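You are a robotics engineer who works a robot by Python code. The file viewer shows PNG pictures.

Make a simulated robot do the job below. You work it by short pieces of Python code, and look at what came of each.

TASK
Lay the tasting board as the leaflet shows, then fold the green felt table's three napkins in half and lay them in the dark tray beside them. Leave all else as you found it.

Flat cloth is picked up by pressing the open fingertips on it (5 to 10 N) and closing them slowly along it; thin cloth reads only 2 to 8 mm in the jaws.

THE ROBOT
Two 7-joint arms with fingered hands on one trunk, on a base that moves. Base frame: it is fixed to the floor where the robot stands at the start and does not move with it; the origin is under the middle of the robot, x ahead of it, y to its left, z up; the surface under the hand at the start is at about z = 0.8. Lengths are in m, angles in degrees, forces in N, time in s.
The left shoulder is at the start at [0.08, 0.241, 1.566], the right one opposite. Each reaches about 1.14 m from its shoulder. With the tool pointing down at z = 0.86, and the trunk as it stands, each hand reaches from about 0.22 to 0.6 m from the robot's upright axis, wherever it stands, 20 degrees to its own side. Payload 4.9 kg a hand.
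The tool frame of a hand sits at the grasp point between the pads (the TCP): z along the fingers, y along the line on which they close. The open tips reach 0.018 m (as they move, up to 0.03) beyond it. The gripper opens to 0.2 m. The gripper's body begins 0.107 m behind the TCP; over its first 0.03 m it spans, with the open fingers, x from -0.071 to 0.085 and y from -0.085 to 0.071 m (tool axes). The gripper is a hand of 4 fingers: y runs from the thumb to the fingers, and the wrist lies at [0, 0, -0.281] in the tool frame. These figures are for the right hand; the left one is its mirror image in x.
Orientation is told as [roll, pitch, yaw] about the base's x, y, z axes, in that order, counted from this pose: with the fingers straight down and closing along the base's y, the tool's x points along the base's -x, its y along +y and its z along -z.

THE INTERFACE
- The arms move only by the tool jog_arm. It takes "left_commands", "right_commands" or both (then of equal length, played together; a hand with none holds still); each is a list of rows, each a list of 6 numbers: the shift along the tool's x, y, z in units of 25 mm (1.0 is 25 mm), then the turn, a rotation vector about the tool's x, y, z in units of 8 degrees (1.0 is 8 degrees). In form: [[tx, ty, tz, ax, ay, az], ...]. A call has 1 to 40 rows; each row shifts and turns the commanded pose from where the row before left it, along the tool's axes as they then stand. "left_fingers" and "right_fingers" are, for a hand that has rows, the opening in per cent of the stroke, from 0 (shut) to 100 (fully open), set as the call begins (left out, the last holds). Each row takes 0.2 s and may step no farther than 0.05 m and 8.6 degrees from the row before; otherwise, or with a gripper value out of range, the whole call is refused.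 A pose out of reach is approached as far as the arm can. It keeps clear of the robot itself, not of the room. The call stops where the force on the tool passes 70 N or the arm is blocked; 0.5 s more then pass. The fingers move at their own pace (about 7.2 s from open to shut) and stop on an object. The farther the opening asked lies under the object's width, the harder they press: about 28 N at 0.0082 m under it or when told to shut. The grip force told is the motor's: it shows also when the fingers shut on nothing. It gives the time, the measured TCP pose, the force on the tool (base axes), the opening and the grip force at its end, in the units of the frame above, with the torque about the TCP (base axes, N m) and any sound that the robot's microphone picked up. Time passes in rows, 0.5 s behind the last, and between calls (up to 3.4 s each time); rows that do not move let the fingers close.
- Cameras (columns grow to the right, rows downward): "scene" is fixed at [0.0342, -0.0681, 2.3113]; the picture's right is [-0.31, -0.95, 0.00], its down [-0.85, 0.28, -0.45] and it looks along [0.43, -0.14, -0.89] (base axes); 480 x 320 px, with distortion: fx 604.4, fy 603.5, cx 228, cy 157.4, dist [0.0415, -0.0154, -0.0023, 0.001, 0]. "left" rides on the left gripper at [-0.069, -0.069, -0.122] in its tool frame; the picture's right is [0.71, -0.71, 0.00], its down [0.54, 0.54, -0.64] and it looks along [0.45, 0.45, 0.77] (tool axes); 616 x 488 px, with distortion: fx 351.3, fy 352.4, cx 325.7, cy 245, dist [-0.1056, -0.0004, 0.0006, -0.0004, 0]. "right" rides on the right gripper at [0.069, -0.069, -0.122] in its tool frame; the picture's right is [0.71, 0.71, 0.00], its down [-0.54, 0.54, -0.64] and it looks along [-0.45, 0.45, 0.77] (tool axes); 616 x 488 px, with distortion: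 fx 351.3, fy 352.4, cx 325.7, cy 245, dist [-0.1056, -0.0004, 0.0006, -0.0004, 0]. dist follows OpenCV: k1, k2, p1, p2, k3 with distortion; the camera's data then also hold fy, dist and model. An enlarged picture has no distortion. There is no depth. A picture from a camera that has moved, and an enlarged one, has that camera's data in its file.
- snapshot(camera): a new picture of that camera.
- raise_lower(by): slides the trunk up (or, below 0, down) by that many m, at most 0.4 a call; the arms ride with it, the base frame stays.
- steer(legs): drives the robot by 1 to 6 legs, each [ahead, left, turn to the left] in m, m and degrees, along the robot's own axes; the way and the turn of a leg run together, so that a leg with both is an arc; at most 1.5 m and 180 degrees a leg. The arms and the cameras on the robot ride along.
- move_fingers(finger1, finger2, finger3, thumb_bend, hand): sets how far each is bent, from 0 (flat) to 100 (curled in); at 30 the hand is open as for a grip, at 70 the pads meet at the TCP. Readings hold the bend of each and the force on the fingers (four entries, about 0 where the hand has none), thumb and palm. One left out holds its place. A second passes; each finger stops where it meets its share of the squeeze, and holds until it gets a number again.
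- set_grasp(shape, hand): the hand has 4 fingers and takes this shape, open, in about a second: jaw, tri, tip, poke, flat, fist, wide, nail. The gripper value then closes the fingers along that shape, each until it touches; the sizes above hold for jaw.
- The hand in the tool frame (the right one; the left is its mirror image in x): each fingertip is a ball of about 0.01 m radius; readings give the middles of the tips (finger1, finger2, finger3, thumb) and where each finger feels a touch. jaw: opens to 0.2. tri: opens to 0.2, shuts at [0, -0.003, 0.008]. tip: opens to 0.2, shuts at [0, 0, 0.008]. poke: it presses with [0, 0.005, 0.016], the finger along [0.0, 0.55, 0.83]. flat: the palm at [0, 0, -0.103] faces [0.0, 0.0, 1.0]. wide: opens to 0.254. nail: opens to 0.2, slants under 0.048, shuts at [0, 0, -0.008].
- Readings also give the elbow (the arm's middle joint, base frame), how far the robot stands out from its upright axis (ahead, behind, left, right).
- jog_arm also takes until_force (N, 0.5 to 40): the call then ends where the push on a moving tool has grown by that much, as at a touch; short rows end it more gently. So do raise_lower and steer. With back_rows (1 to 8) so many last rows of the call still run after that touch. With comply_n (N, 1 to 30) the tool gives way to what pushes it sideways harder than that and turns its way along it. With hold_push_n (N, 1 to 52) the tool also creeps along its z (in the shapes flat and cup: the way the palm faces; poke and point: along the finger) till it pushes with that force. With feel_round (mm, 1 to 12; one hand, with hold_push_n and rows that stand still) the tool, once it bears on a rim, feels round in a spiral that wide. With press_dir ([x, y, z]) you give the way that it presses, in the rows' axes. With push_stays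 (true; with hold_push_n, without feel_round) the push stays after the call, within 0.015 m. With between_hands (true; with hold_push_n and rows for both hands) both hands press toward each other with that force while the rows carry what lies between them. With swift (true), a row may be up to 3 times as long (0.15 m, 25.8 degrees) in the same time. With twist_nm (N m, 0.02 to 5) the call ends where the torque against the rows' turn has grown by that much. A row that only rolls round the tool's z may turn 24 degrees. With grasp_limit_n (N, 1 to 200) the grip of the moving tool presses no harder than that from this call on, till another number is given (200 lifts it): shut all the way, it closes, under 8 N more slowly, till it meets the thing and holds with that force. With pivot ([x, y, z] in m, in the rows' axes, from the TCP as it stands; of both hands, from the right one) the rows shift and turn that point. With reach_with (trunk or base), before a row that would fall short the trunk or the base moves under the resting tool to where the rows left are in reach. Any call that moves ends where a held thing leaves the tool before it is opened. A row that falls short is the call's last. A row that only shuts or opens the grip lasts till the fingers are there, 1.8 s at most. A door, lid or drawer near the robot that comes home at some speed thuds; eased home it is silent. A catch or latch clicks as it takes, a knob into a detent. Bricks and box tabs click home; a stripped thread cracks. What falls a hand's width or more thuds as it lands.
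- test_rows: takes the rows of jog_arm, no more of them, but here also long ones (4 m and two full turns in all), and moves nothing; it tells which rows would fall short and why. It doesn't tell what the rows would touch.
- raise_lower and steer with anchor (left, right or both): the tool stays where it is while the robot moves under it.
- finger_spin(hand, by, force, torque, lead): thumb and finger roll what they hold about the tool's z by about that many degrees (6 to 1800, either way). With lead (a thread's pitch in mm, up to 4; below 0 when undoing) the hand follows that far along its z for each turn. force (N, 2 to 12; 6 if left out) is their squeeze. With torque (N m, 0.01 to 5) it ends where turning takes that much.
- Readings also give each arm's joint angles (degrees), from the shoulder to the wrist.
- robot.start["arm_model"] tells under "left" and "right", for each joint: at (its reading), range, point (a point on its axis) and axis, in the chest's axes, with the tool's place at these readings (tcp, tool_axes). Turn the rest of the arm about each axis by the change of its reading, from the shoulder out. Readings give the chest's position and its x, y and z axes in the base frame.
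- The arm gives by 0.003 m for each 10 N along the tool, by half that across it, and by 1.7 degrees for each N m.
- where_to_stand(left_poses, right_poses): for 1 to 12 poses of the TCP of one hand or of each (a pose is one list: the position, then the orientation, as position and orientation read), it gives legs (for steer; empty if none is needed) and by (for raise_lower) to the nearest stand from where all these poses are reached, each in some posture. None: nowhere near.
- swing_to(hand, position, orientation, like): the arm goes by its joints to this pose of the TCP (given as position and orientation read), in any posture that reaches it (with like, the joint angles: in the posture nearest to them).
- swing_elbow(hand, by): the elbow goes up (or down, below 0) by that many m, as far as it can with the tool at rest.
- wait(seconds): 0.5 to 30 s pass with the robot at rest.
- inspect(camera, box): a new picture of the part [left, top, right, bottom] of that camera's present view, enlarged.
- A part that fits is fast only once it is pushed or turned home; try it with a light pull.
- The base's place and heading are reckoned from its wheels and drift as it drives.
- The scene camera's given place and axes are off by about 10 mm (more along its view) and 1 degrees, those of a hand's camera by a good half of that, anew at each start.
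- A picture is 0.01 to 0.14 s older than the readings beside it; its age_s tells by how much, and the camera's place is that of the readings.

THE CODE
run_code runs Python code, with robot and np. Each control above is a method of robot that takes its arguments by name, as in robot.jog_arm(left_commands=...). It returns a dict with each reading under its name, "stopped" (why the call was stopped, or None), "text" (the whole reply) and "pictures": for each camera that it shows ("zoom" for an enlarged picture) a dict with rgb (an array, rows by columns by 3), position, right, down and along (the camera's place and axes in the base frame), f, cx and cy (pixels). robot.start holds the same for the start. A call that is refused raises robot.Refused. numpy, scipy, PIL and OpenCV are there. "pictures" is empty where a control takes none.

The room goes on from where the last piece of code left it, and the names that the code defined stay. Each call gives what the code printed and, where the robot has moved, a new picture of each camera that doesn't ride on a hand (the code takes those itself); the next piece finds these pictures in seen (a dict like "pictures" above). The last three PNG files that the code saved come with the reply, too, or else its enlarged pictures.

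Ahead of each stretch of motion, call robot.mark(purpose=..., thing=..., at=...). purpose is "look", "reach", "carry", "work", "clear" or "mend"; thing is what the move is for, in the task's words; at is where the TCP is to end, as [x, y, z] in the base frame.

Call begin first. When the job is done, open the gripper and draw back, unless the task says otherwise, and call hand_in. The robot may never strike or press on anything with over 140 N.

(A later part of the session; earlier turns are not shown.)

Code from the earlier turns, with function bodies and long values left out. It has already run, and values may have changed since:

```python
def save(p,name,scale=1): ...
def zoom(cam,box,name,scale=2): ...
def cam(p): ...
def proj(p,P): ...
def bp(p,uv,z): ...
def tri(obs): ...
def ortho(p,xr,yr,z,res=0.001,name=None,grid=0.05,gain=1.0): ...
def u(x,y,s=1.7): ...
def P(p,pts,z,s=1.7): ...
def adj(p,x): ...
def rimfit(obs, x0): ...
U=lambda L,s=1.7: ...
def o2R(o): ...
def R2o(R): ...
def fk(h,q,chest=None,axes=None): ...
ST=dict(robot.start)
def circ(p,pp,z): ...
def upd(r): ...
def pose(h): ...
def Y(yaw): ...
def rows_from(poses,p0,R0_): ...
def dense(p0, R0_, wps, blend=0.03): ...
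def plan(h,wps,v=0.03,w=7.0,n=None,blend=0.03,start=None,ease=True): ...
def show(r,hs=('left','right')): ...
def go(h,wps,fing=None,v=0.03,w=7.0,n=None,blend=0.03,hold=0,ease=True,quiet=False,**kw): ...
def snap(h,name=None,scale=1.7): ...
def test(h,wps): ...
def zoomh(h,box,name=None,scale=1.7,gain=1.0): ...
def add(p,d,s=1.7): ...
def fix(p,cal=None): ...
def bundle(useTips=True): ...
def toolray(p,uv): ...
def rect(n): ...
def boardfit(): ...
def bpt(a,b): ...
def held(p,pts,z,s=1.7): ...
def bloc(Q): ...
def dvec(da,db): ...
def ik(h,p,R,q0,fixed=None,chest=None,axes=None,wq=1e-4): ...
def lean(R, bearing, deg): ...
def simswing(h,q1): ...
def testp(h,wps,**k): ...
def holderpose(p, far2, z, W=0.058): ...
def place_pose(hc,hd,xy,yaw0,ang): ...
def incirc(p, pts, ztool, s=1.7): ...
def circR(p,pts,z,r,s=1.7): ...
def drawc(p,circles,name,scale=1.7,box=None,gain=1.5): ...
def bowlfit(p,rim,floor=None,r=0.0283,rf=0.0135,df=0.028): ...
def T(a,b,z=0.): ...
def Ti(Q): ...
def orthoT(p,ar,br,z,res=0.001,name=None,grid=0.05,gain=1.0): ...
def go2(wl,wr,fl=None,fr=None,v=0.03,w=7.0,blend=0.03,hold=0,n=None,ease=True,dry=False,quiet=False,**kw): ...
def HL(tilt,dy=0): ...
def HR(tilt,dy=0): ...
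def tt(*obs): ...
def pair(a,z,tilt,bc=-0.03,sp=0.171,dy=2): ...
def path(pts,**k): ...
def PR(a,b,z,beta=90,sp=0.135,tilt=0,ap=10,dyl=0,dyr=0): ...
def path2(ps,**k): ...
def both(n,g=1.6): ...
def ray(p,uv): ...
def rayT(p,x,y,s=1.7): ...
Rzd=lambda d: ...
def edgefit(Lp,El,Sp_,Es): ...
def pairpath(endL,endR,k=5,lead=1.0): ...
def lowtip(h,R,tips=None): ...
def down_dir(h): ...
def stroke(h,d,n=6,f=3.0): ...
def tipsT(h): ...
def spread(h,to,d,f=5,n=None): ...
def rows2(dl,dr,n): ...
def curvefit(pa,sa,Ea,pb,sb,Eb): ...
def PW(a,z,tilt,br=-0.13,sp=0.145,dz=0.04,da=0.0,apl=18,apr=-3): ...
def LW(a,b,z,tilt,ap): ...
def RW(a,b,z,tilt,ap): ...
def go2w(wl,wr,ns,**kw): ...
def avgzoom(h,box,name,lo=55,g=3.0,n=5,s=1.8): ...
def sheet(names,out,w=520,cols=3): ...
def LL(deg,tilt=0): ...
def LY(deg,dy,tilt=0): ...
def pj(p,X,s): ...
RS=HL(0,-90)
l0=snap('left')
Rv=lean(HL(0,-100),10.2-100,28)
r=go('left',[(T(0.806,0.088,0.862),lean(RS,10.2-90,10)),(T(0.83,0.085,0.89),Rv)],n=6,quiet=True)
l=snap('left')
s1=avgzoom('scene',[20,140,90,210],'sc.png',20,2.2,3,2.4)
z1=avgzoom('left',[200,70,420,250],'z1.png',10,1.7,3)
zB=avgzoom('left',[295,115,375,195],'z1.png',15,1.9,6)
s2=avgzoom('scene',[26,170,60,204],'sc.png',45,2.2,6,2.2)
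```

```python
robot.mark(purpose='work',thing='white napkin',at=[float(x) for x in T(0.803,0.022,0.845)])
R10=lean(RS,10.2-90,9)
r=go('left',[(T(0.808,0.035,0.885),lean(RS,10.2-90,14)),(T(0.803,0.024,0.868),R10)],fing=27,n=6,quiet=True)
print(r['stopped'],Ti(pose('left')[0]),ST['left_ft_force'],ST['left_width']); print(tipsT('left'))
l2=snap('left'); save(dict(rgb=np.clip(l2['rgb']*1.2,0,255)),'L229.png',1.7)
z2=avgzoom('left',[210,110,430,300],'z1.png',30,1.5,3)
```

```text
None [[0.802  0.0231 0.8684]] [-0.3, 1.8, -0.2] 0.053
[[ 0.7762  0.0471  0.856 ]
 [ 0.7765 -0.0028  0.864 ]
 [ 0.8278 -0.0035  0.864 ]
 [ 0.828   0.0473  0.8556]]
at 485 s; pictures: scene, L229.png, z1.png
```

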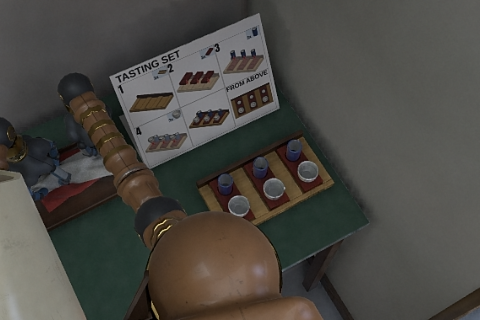

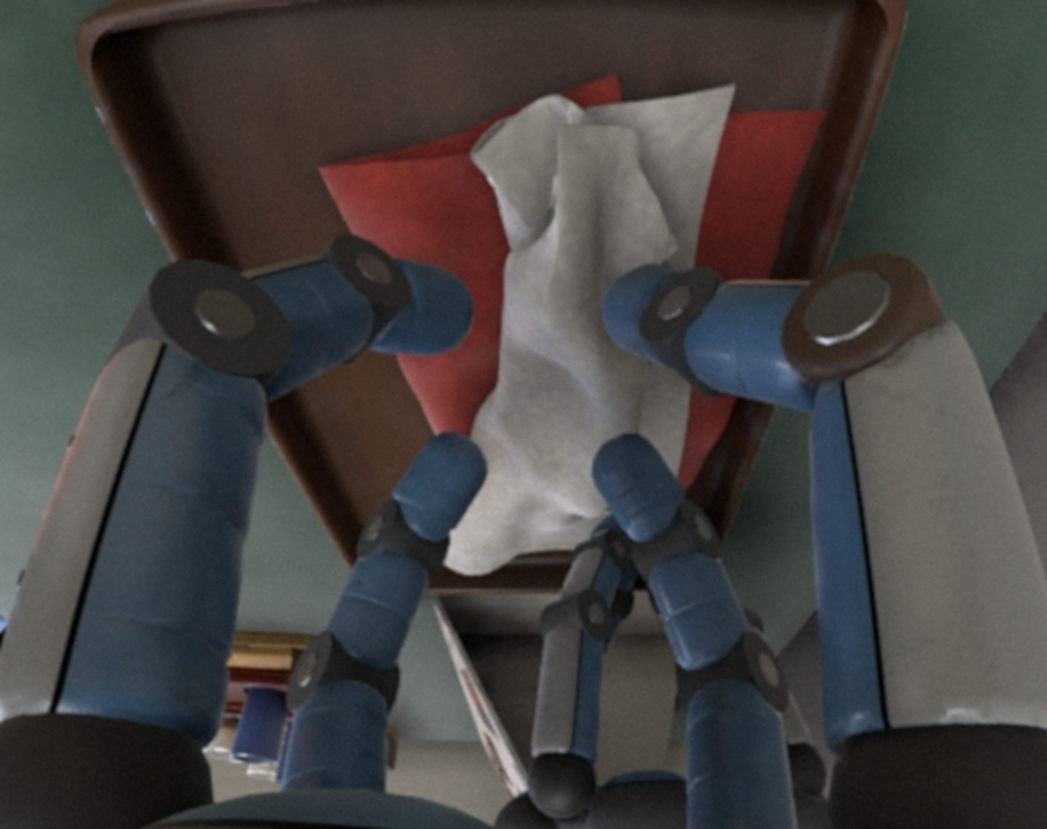

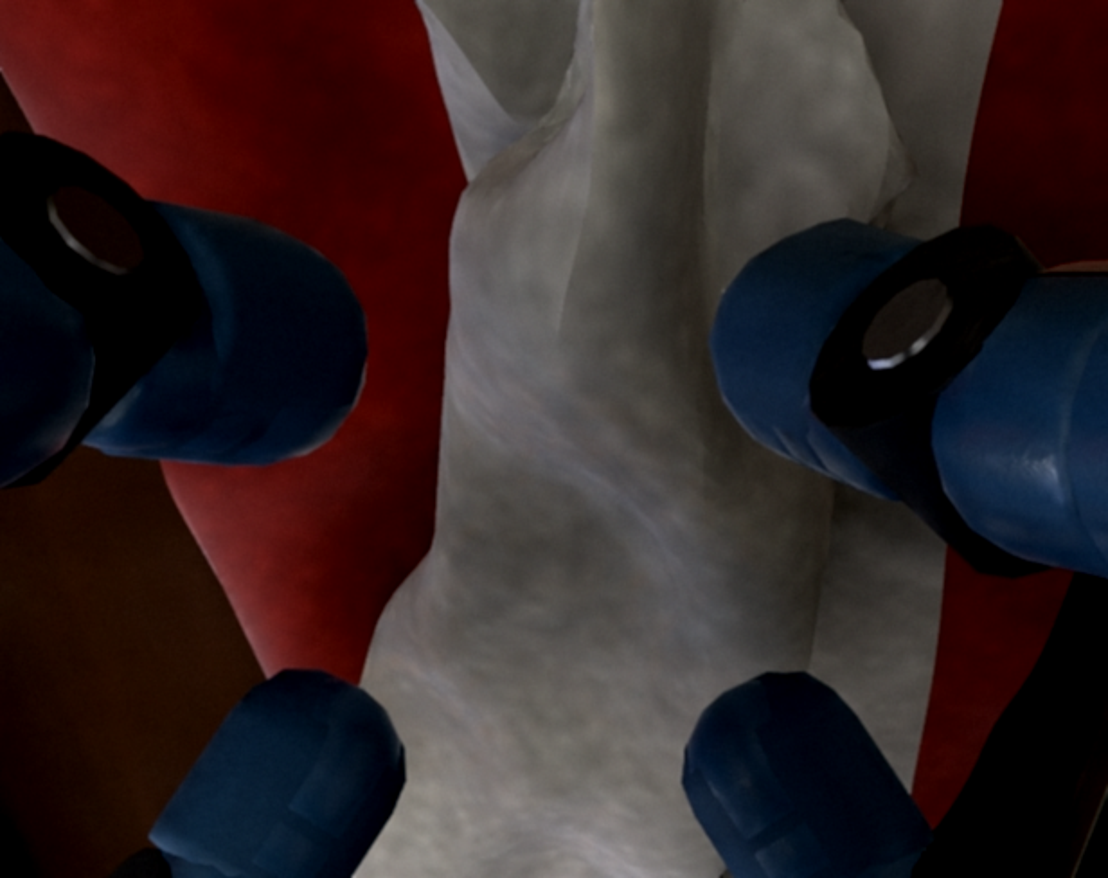

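```python
r=go('left',[(T(0.807,0.024,0.845),R10)],n=3,quiet=True)
r=go('left',[(T(0.800,0.024,0.845),R10)],fing=0,n=9,hold=2,ease=False,quiet=True)
print(r['stopped'],Ti(pose('left')[0]),ST['left_ft_force'],ST['left_width']); print(tipsT('left'))
l=snap('left'); save(dict(rgb=np.clip(l['rgb']*1.2,0,255)),'L230.png',1.7)
robot.mark(purpose='work',thing='white napkin',at=[float(x) for x in T(0.765,0.026,0.84)])
r=go('left',[(T(0.785,0.025,0.847),R10),(T(0.768,0.026,0.841),R10)],n=5,quiet=True)
print(r['stopped'],Ti(pose('left')[0]),ST['left_ft_force'],ST['left_width'])
l=snap('left'); save(dict(rgb=np.clip(l['rgb']*1.2,0,255)),'L231.png',1.7)
s1=avgzoom('scene',[20,140,90,210],'sc.png',20,2.2,3,2.4)
```

```text
None [[0.7996 0.0238 0.8439]] [-0.1, 1.2, -0.3] 0.0
[[0.7891 0.03   0.8335]
 [0.7946 0.0173 0.8353]
 [0.8073 0.0121 0.8363]
 [0.8089 0.0315 0.8337]]
None [[0.7684 0.0253 0.841 ]] [2.5, -1.6, 0.9] 0.0003
at 490 s; pictures: scene, L230.png, L231.png, sc.png
```

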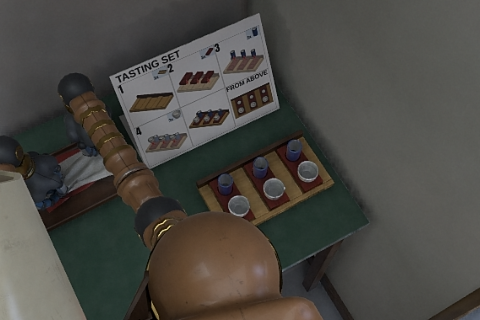

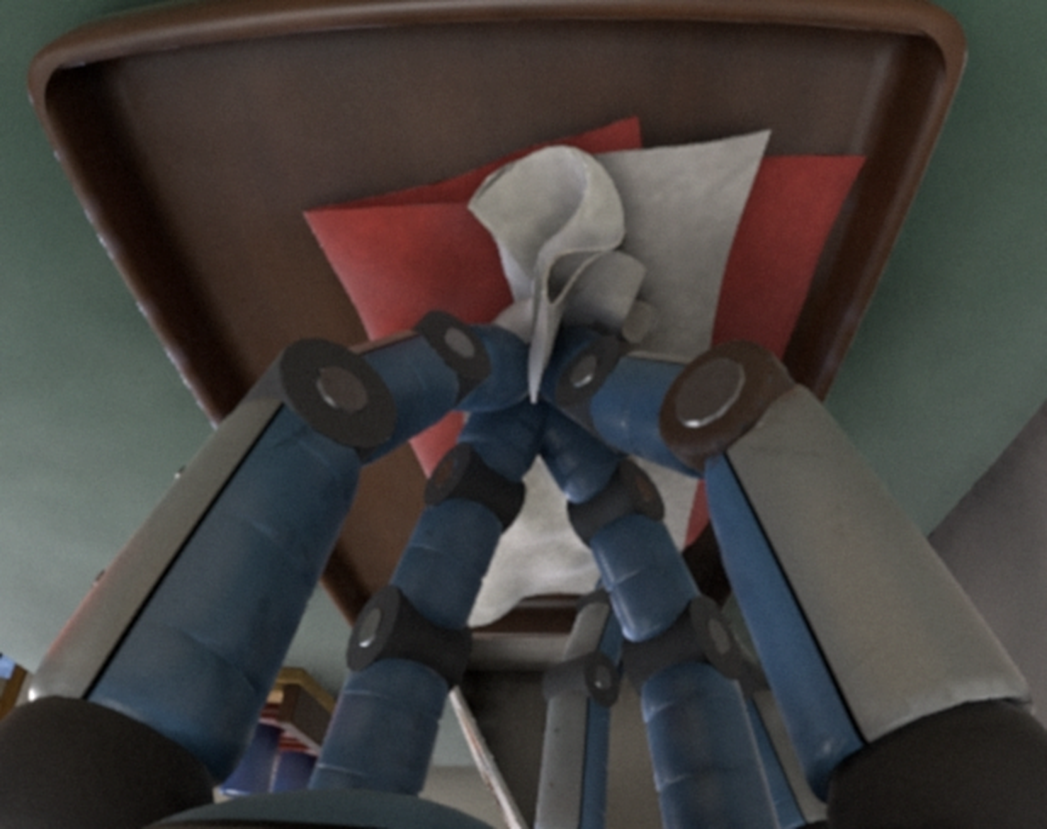

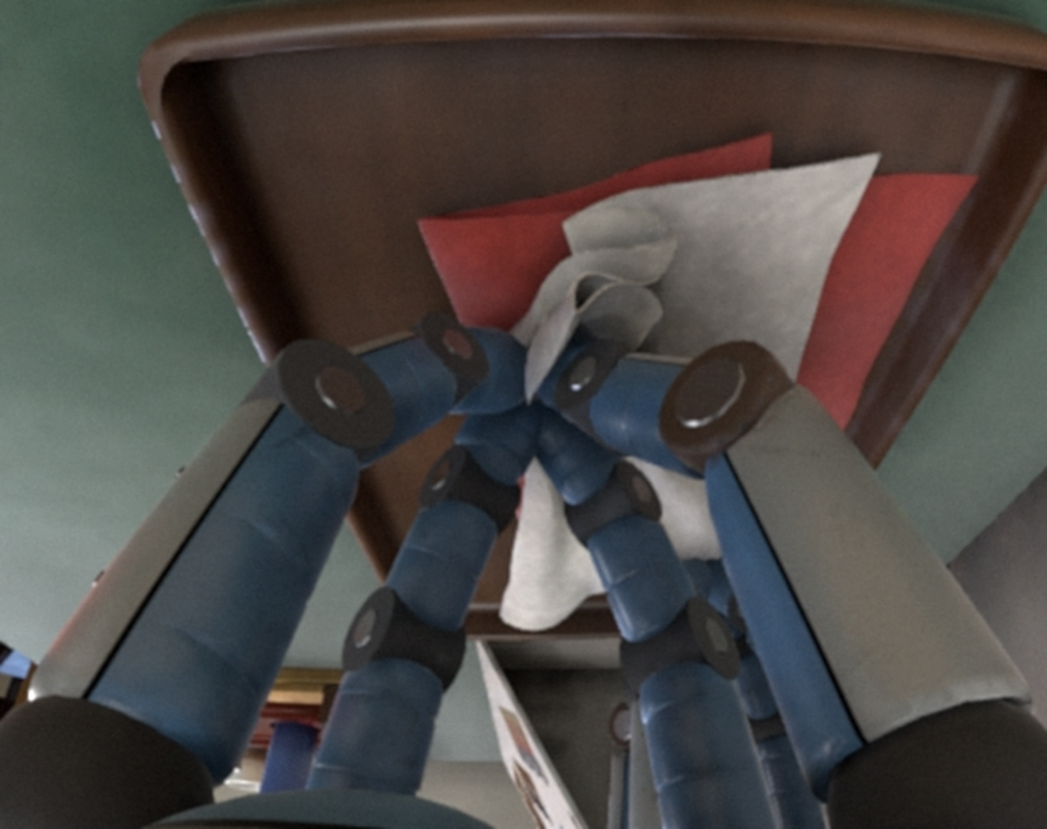

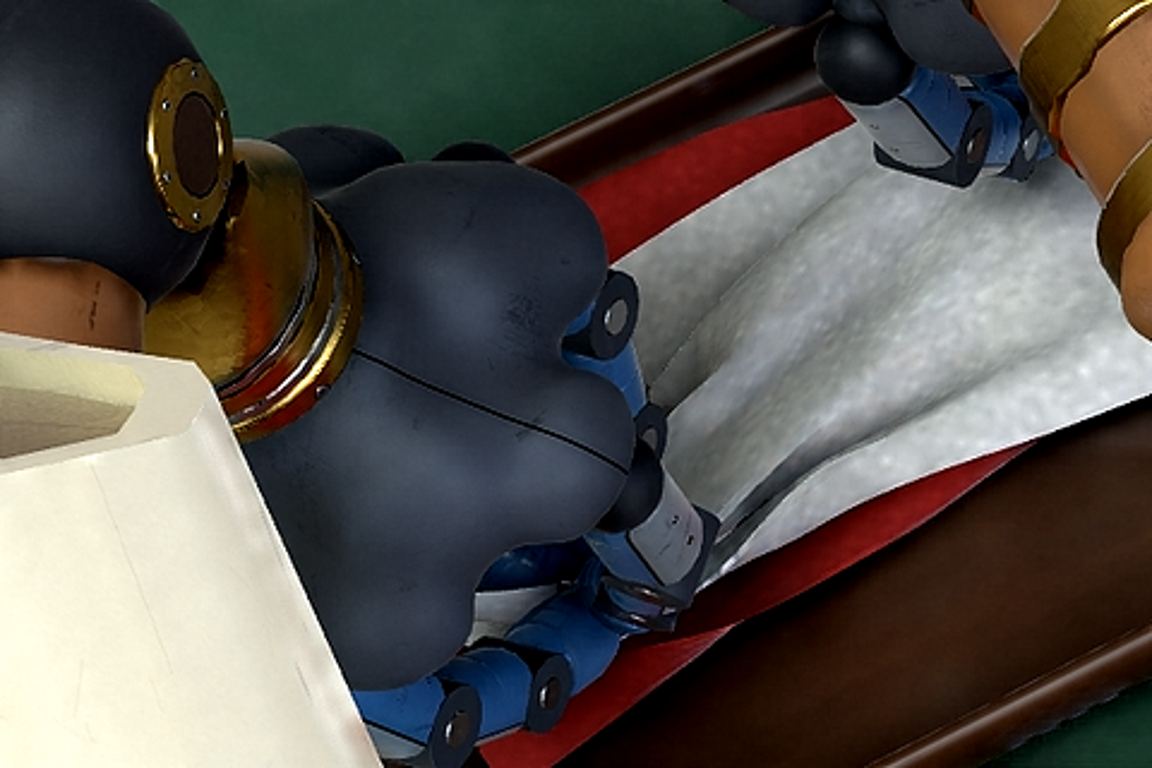

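```python
robot.mark(purpose='mend',thing='white napkin',at=[float(x) for x in T(0.72,0.035,0.86)])
r=go('left',[(T(0.755,0.027,0.843),R10)],fing=22,n=7,ease=False,quiet=True)
l=snap('left'); save(dict(rgb=np.clip(l['rgb']*1.2,0,255)),'L232.png',1.7)
print(r['stopped'],Ti(pose('left')[0]),ST['left_ft_force'],ST['left_width']); print(tipsT('left'))
s1=avgzoom('scene',[20,140,90,210],'sc.png',20,2.2,3,2.4)
```

```text
None [[0.7542 0.0279 0.8428]] [0.6, 1.5, 0.3] 0.0445
[[0.731  0.0484 0.8315]
 [0.7326 0.0056 0.838 ]
 [0.7769 0.0044 0.8374]
 [0.7769 0.0494 0.8313]]
at 492 s; pictures: scene, L232.png, sc.png
```

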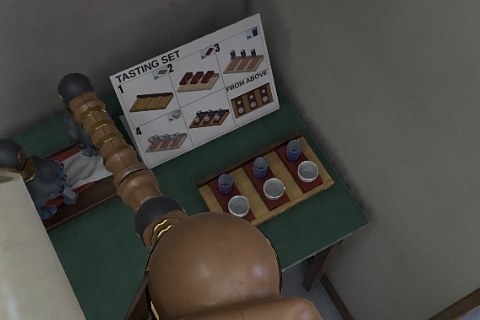

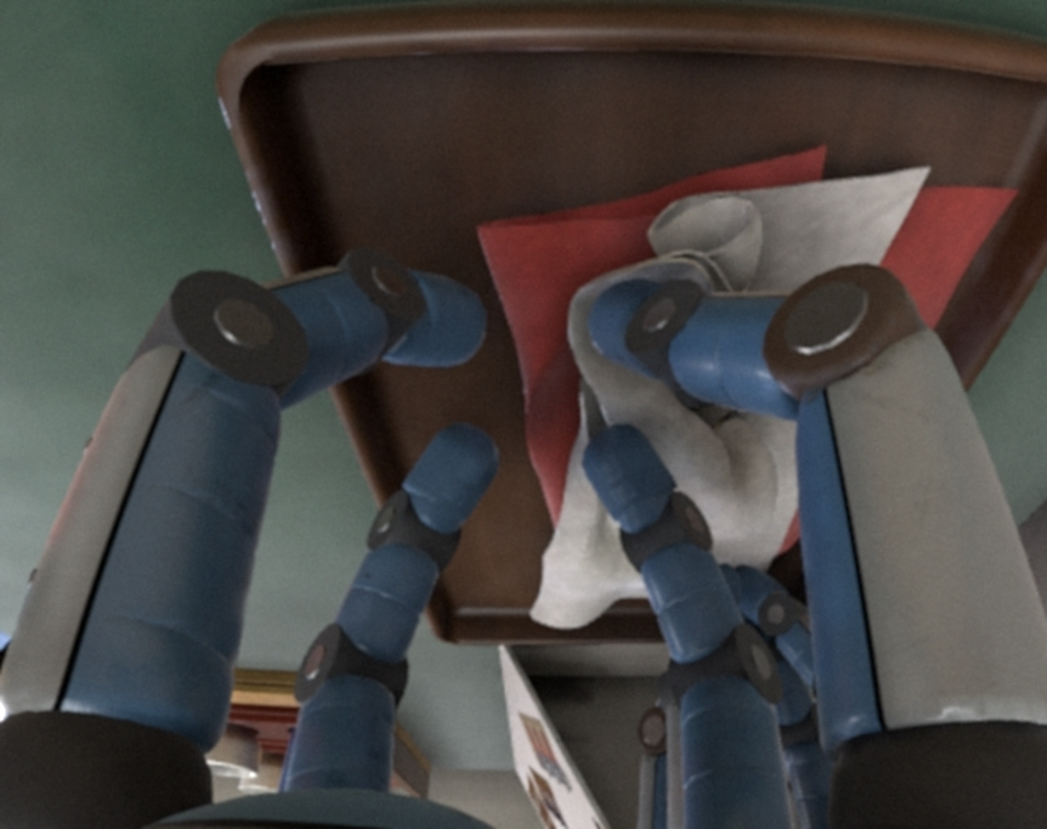

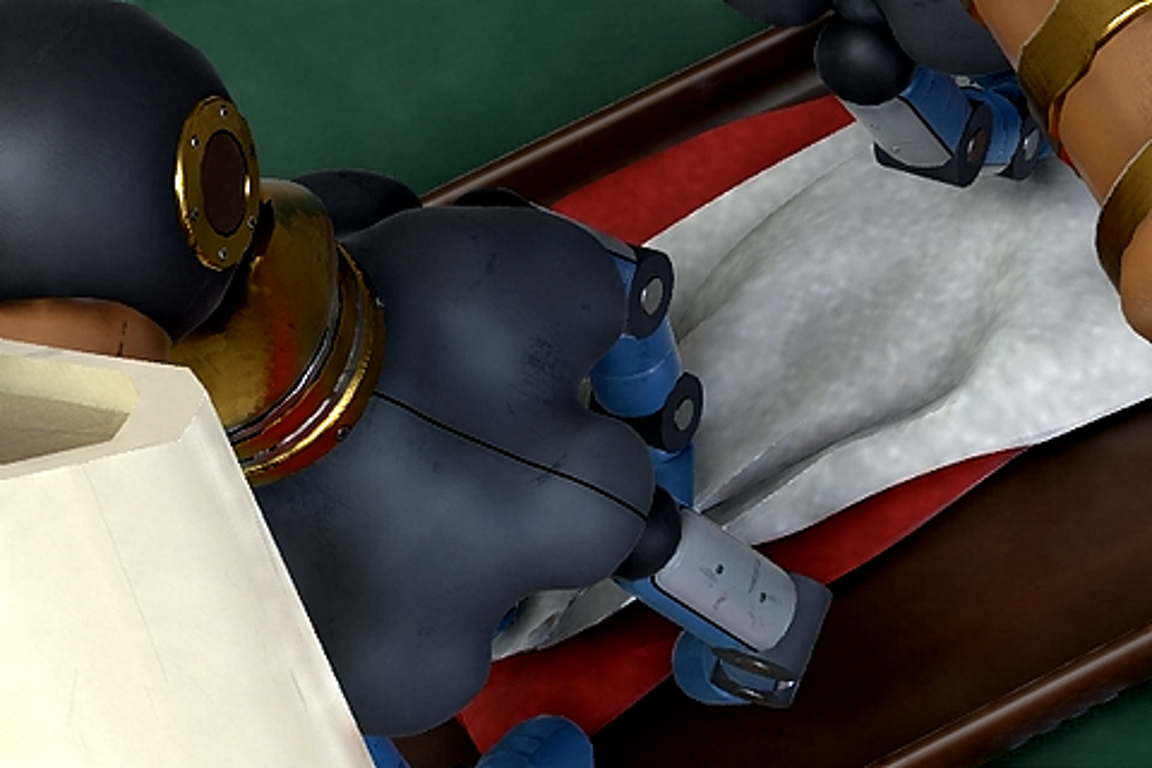

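```python
Rb=lean(R10,10.2+180,8)
r=go('left',[(T(0.735,0.032,0.846),Rb),(T(0.712,0.036,0.846),Rb)],n=5,quiet=True)
print(r['stopped'],Ti(pose('left')[0]),ST['left_ft_force'],ST['left_width']); print(tipsT('left'))
l=snap('left'); save(dict(rgb=np.clip(l['rgb']*1.2,0,255)),'L233.png',1.7)
Rv=lean(HL(0,-110),10.2-115,36)
r=go('left',[(T(0.716,0.04,0.875),Rb),(T(0.775,0.055,0.895),Rv)],n=7,quiet=True)
l=snap('left'); save(dict(rgb=np.clip(l['rgb']*1.2,0,255)),'L234.png',1.7)
s1=avgzoom('scene',[25,150,85,216],'sc.png',20,2.2,3,2.4)
z1=avgzoom('left',[200,50,420,230],'z1.png',10,1.7,3)
```

```text
None [[0.7121 0.0365 0.8459]] [0.7, 0.3, -0.6] 0.0445
[[0.6878 0.057  0.8376]
 [0.69   0.0142 0.8442]
 [0.7338 0.0127 0.8378]
 [0.7333 0.0577 0.8312]]
at 495 s; pictures: scene, L234.png, sc.png, z1.png
```

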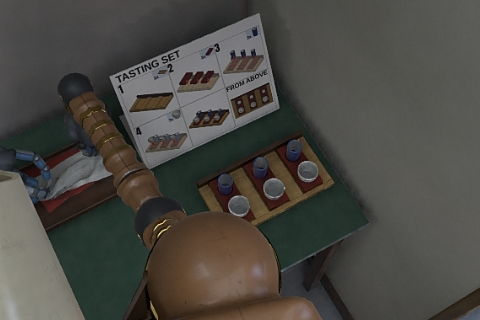

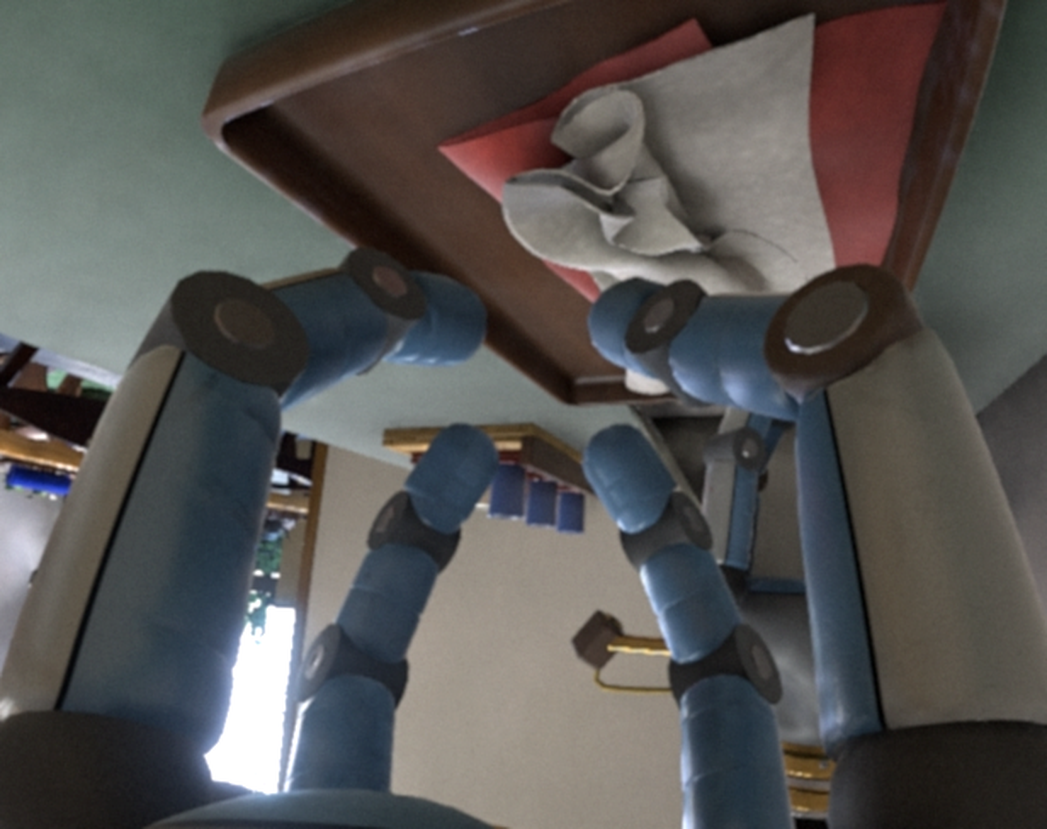

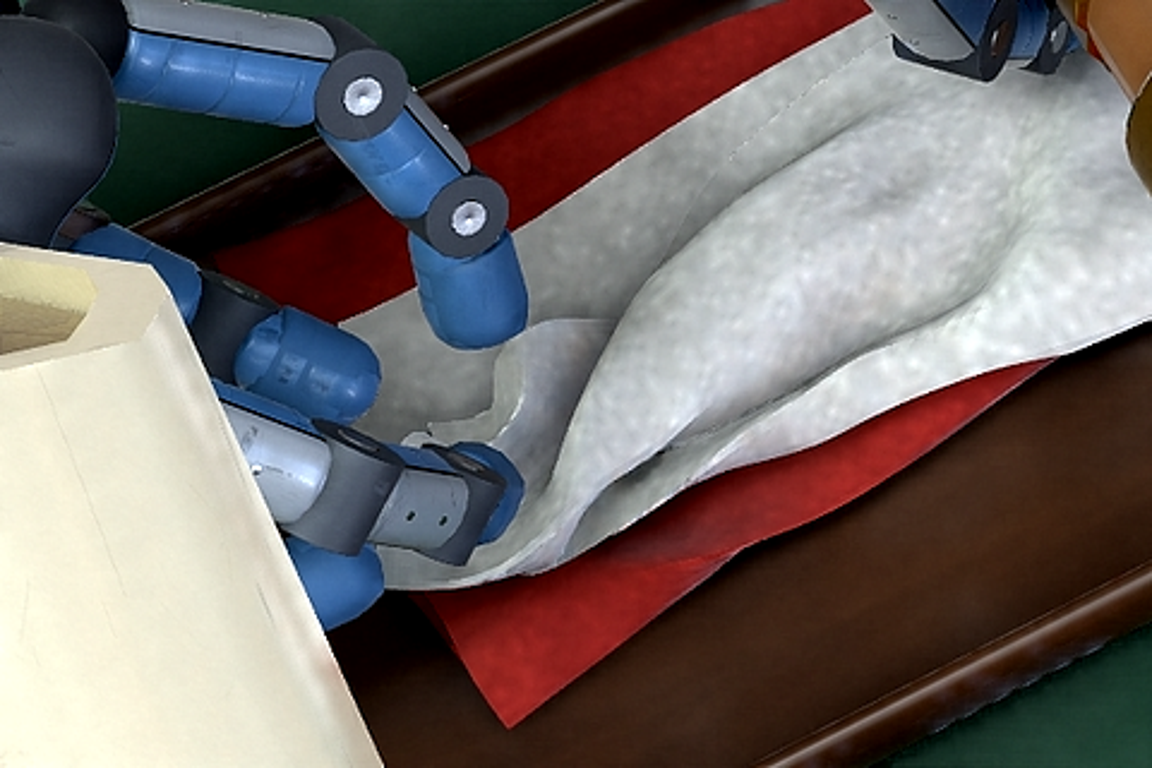

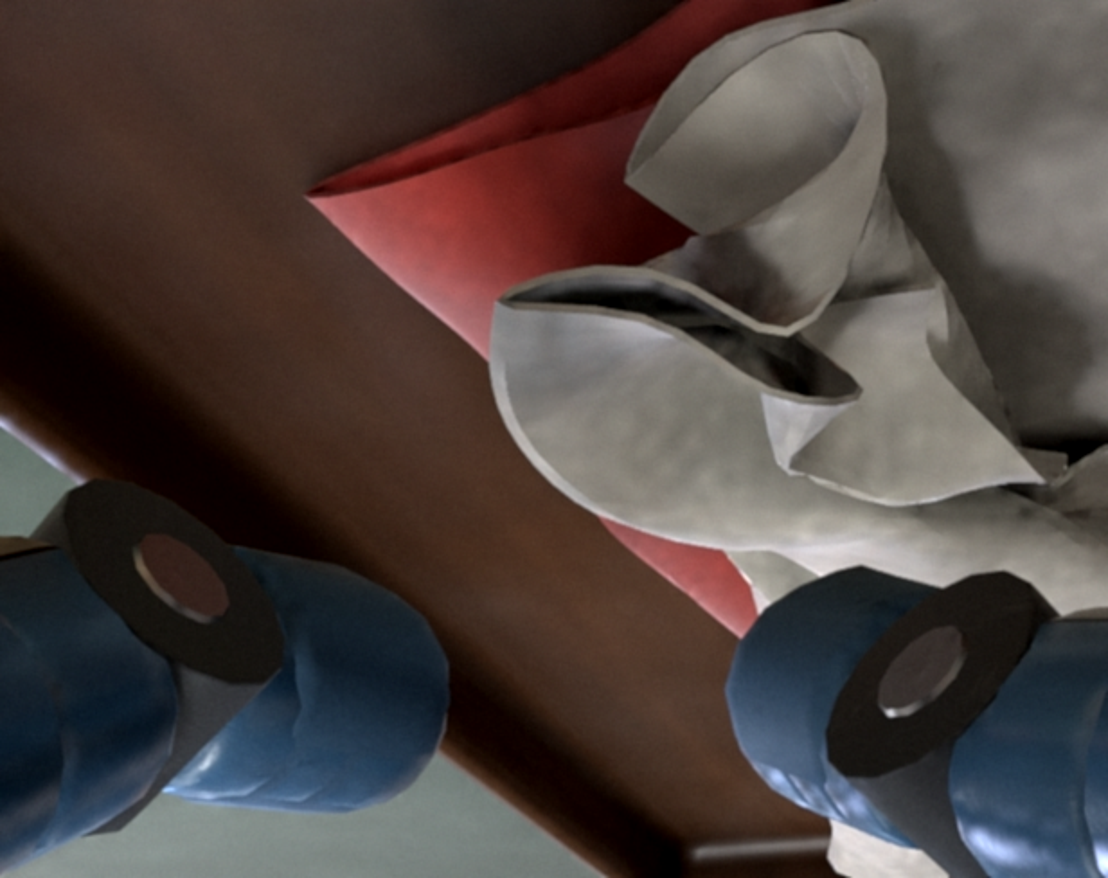

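```python
zB=avgzoom('left',[325,75,435,165],'z1.png',20,1.9,6)
s2=avgzoom('scene',[42,176,68,204],'sc.png',45,2.2,8,2.2)
```

```text
at 495 s; pictures: z1.png, sc.png
```

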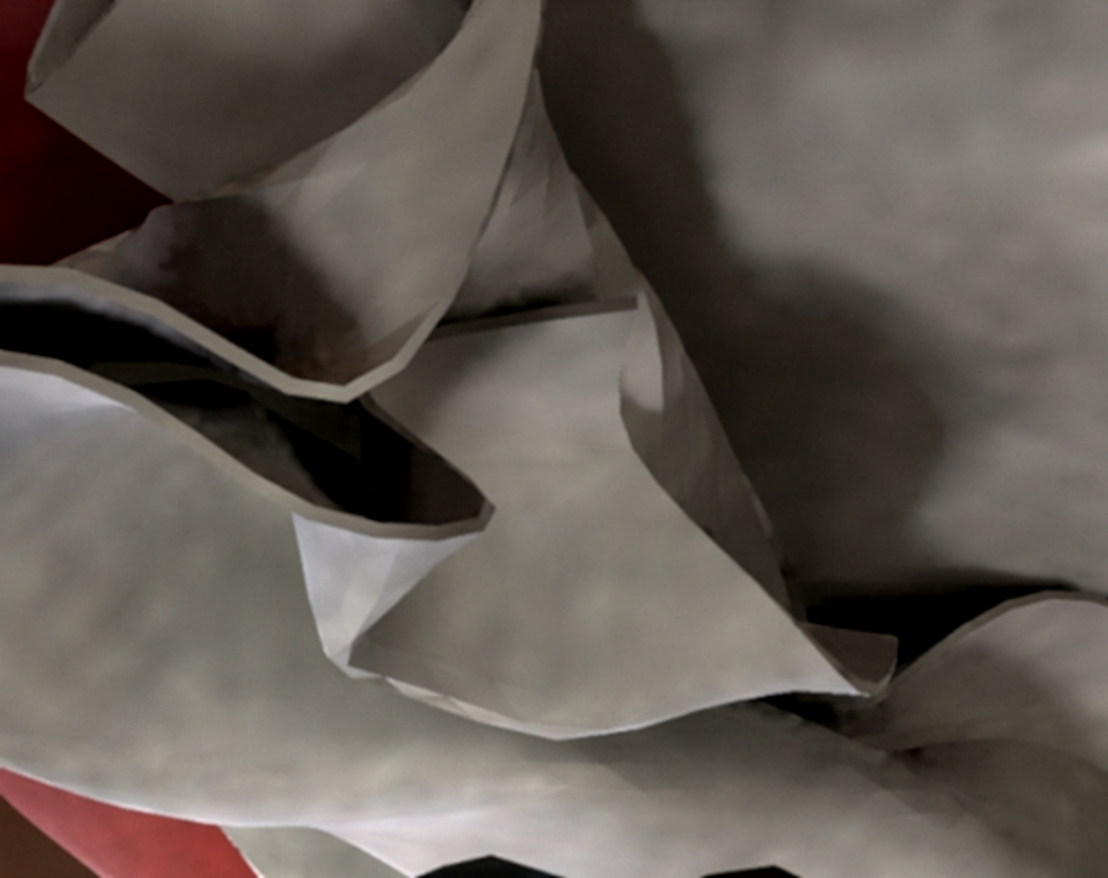

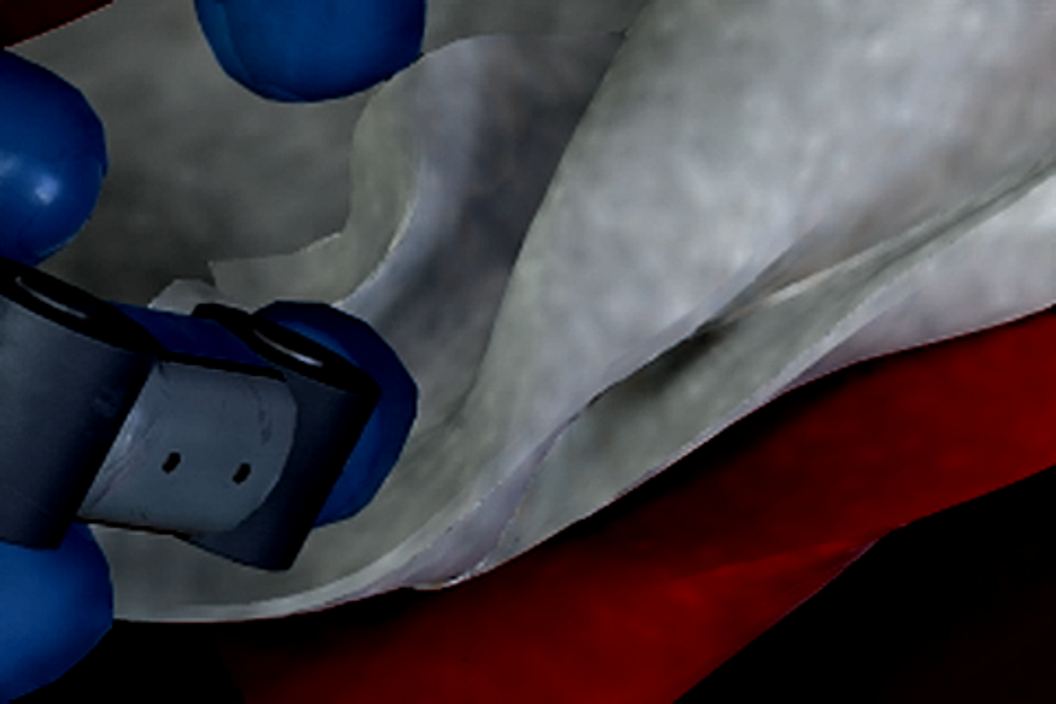

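```python
for nm,p,q in [('tip',(637,300),(212,262)),('far1',(622,415),(345,232)),('farB',(868,693),(420,55)),('crease',(560,738),(415,200)),('creaseA',(352,668),(345,300)),('pleat2',(535,70),(175,282))]:
    print(nm,tt((zB,p,1.8),(s2,q,2.2)))
for zz in (0.82,0.83,0.84):
    print(zz,Ti(P(fix(zB),[(492,512),(345,398),(430,338),(560,738),(352,668)],zz,1.8)))
print('pleat3 apex',Ti(P(fix(z1),[(497,305)],0.835,1.8)),Ti(P(fix(z1),[(497,305)],0.825,1.8)))
```

```text
tip (array([0.8081, 0.0529, 0.8246]), np.float64(0.0004))
far1 (array([0.8054, 0.0396, 0.8222]), np.float64(0.001))
farB (array([0.8164, 0.024 , 0.832 ]), np.float64(0.0003))
crease (array([0.7993, 0.0302, 0.8356]), np.float64(0.0001))
creaseA (array([0.7906, 0.0411, 0.8366]), np.float64(0.0009))
pleat2 (array([0.8075, 0.0596, 0.8181]), np.float64(0.0043))
0.82 [[0.795  0.0303 0.82  ]
 [0.7895 0.0433 0.82  ]
 [0.7953 0.0472 0.82  ]
 [0.7938 0.0036 0.82  ]
 [0.7826 0.0157 0.82  ]]
0.83 [[0.7985 0.0449 0.83  ]
 [0.7934 0.0568 0.83  ]
 [0.7987 0.0603 0.83  ]
 [0.7973 0.0205 0.83  ]
 [0.7871 0.0316 0.83  ]]
0.84 [[0.8019 0.0595 0.84  ]
 [0.7973 0.0703 0.84  ]
 [0.8021 0.0734 0.84  ]
 [0.8008 0.0375 0.84  ]
 [0.7916 0.0475 0.84  ]]
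pleat3 apex [[0.7697 0.0755 0.835 ]] [[0.7632 0.0633 0.825 ]]
at 495 s; pictures: none, as the robot has not moved
```

```python
robot.mark(purpose='mend',thing='white napkin',at=[float(x) for x in T(0.802,0.032,0.84)])
Rp=lean(HL(0,-78),10.2-90,8)
r=go('left',[(T(0.80,0.036,0.878),Rp)],n=6,quiet=True)
r=upd(robot.move_fingers(hand='left',finger1=14,finger3=14,finger2=62,thumb_bend=62))
print(r['stopped'],Ti(pose('left')[0]),ST['left_ft_force'],ST['left_bend']); print(tipsT('left'))
l=snap('left'); save(dict(rgb=np.clip(l['rgb']*1.2,0,255)),'L235.png',1.7)
z2=avgzoom('left',[235,100,405,250],'z1.png',20,1.7,4)
```

```text
Traceback (most recent call last):
  File "code238", line 3, in <module>
    r=go('left',[(T(0.80,0.036,0.878),Rp)],n=6,quiet=True)
  File "code12", line 55, in go
    r=upd(robot.jog_arm(**a,**kw))
          ~~~~~~~~~~~~~^^^^^^^^^^
Refused: row 3 steps farther than a row can; nothing moved
at 495 s; pictures: scene
```

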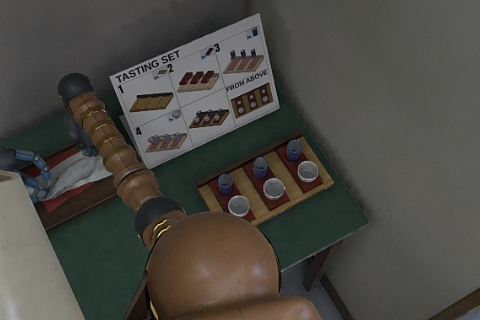

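```python
r=go('left',[(T(0.80,0.036,0.878),Rp)],quiet=True)
r=upd(robot.move_fingers(hand='left',finger1=14,finger3=14,finger2=62,thumb_bend=62))
print(r['stopped'],Ti(pose('left')[0]),ST['left_ft_force'],ST['left_bend']); print(tipsT('left'))
l=snap('left'); save(dict(rgb=np.clip(l['rgb']*1.2,0,255)),'L235.png',1.7)
z2=avgzoom('left',[235,100,405,250],'z1.png',20,1.7,4)
```

```text
None [[0.8    0.0356 0.8782]] [-0.4, 1.5, 0.2] [40.0, 62.0, 40.0, 62.0]
[[ 0.7306  0.0793  0.8587]
 [ 0.7832  0.0101  0.8741]
 [ 0.8687 -0.0111  0.8711]
 [ 0.8171  0.0596  0.8673]]
at 499 s; pictures: scene, L235.png, z1.png
```

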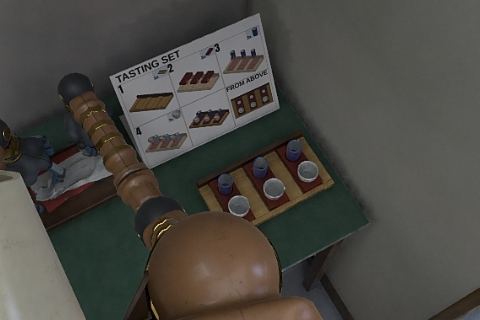

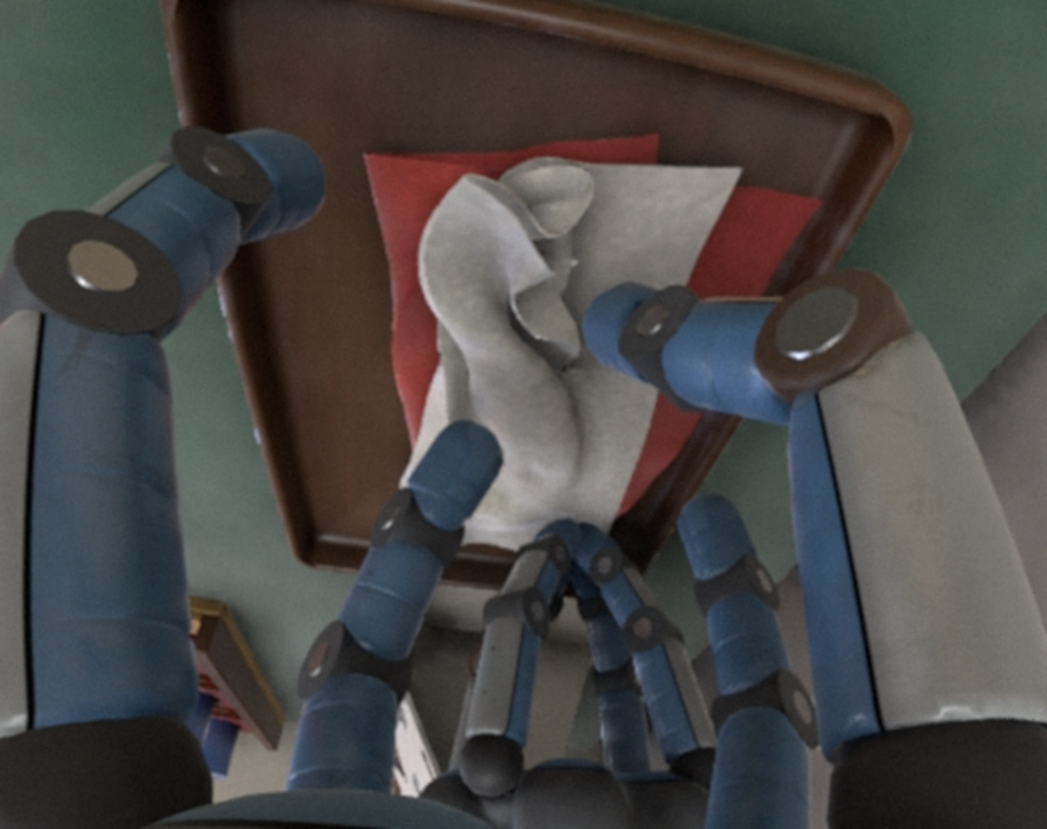

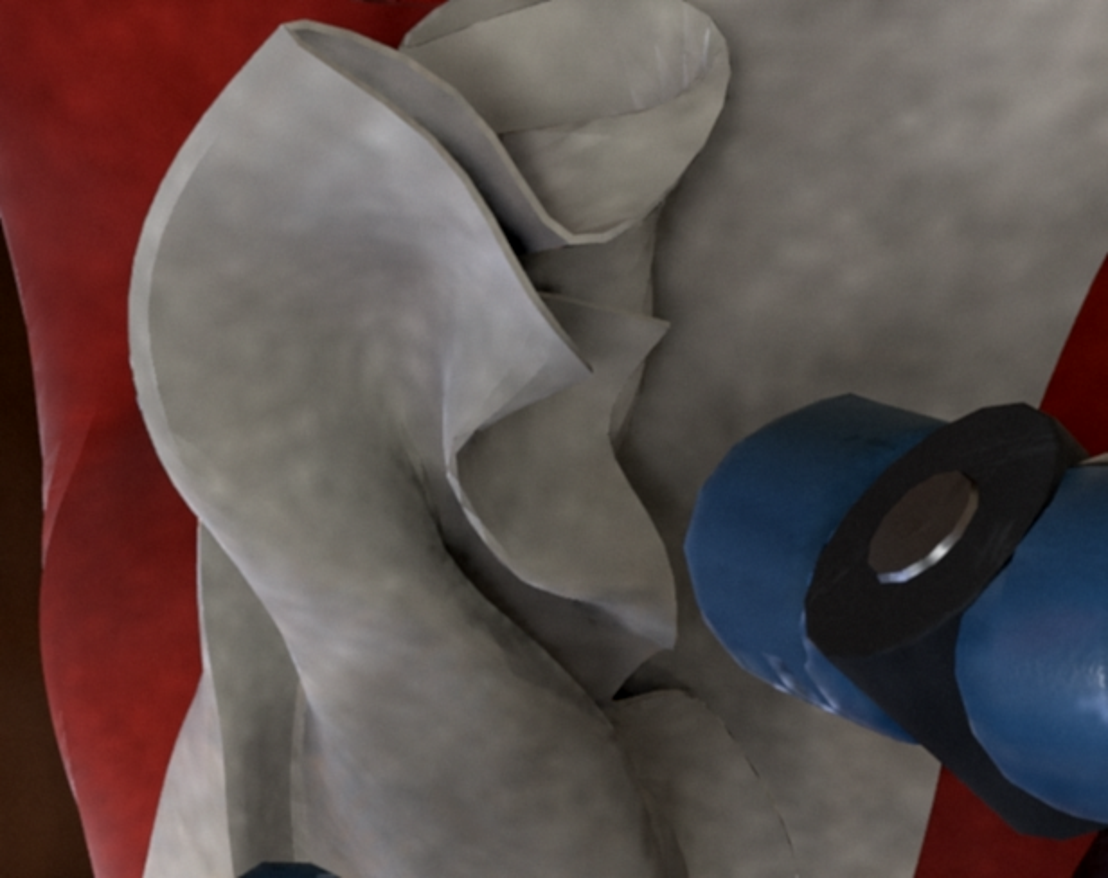

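```python
for nm,p,q in [('tip',(637,300),(668,322)),('far1',(622,415),(612,440)),('farB',(868,693),(670,645)),('crease',(560,738),(530,588)),('creaseA',(352,668),(452,468)),('A',(492,512),(590,371)),('e1',(345,398),(580,240))]:
    print(nm,tt((zB,p,1.8),(z2,q,1.8)))
print('pleat3',tt((z1,(497,305),1.8),(z2,(286,26),1.8)))
print('pleat2',tt((z1,(850,35),1.8),(z2,(715,25),1.8)))
print('valley',tt((zB,(885,750),1.8),(z2,(612,703),1.8)))
for zz in (0.825,0.835): print(zz,Ti(P(fix(z2),[(440,550),(380,600),(300,680),(250,590)],zz,1.8)))
```

```text
tip (array([0.8073, 0.0514, 0.8231]), np.float64(0.0002))
far1 (array([0.8047, 0.036 , 0.8197]), np.float64(0.001))
farB (array([0.8156, 0.0178, 0.8282]), np.float64(0.0001))
crease (array([0.7991, 0.0274, 0.8343]), np.float64(0.0004))
creaseA (array([0.7897, 0.0405, 0.8357]), np.float64(0.0001))
A (array([0.8001, 0.0527, 0.8352]), np.float64(0.0002))
e1 (array([0.7962, 0.0662, 0.837 ]), np.float64(0.0001))
pleat3 (array([0.7713, 0.0789, 0.8376]), np.float64(0.0001))
pleat2 (array([0.8048, 0.0762, 0.8146]), np.float64(0.0009))
valley (array([0.8139, 0.002 , 0.8223]), np.float64(0.0013))
0.825 [[0.7908 0.0221 0.825 ]
 [0.7858 0.0143 0.825 ]
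 [0.7789 0.0012 0.825 ]
 [0.7726 0.0126 0.825 ]]
0.835 [[0.7903 0.0303 0.835 ]
 [0.7856 0.0229 0.835 ]
 [0.7791 0.0107 0.835 ]
 [0.7732 0.0214 0.835 ]]
at 499 s; pictures: none, as the robot has not moved
```

```python
r=upd(robot.move_fingers(hand='left',finger1=14,finger3=14,finger2=65,thumb_bend=65))
Rp=lean(HL(0,-78),10.2-33,7)
r=go('left',[(T(0.798,0.030,0.855),Rp)],n=3,quiet=True)
print(r['stopped'],Ti(pose('left')[0]),ST['left_ft_force'],ST['left_bend']); print(tipsT('left'))
l=snap('left'); save(dict(rgb=np.clip(l['rgb']*1.2,0,255)),'L236.png',1.7)
```

```text
None [[0.7975 0.0294 0.8548]] [1.1, 1.4, 0.8] [14.0, 65.0, 14.0, 65.0]
[[ 0.6853  0.1022  0.8454]
 [ 0.7853  0.0095  0.847 ]
 [ 0.9087 -0.0425  0.8756]
 [ 0.8105  0.0473  0.8467]]
at 501 s; pictures: scene, L236.png
```

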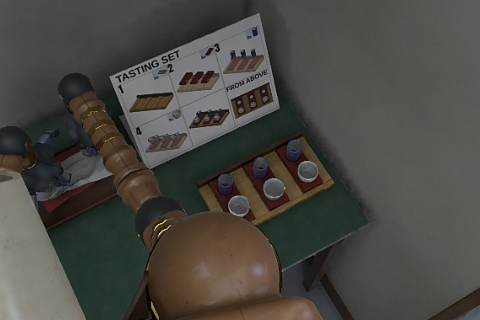

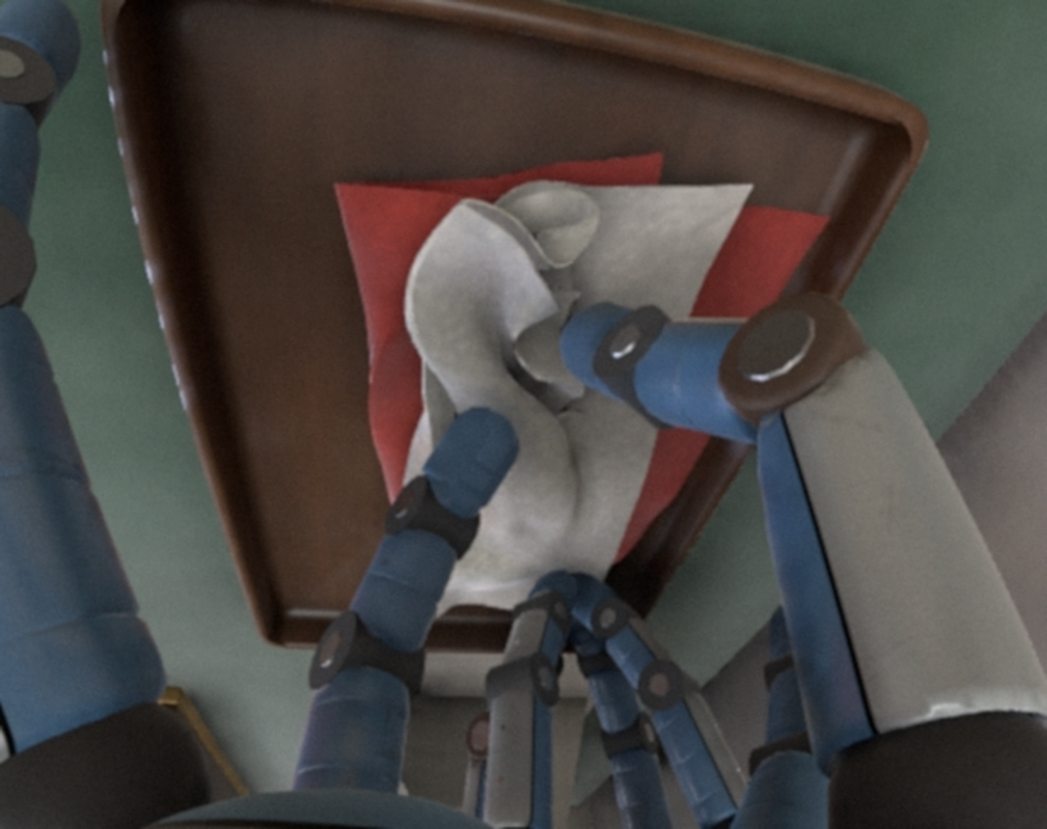

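```python
r=upd(robot.move_fingers(hand='left',finger1=2,finger3=8))
Rp=lean(HL(0,-78),10.2-33,3)
r=go('left',[(T(0.7985,0.0295,0.836),Rp)],n=3,quiet=True)
print(r['stopped'],Ti(pose('left')[0]),ST['left_ft_force'],ST['left_bend']); print(tipsT('left'))
l=snap('left'); save(dict(rgb=np.clip(l['rgb']*1.2,0,255)),'L237.png',1.7)
z2=avgzoom('left',[245,130,395,270],'z1.png',20,1.7,3)
```

```text
None [[0.7982 0.0296 0.836 ]] [0.0, 0.9, 0.6] [10.0, 65.0, 10.0, 65.0]
[[ 0.6808  0.105   0.8383]
 [ 0.7855  0.0099  0.8283]
 [ 0.9149 -0.0454  0.8524]
 [ 0.8106  0.0477  0.8277]]
at 503 s; pictures: scene, L237.png, z1.png
```

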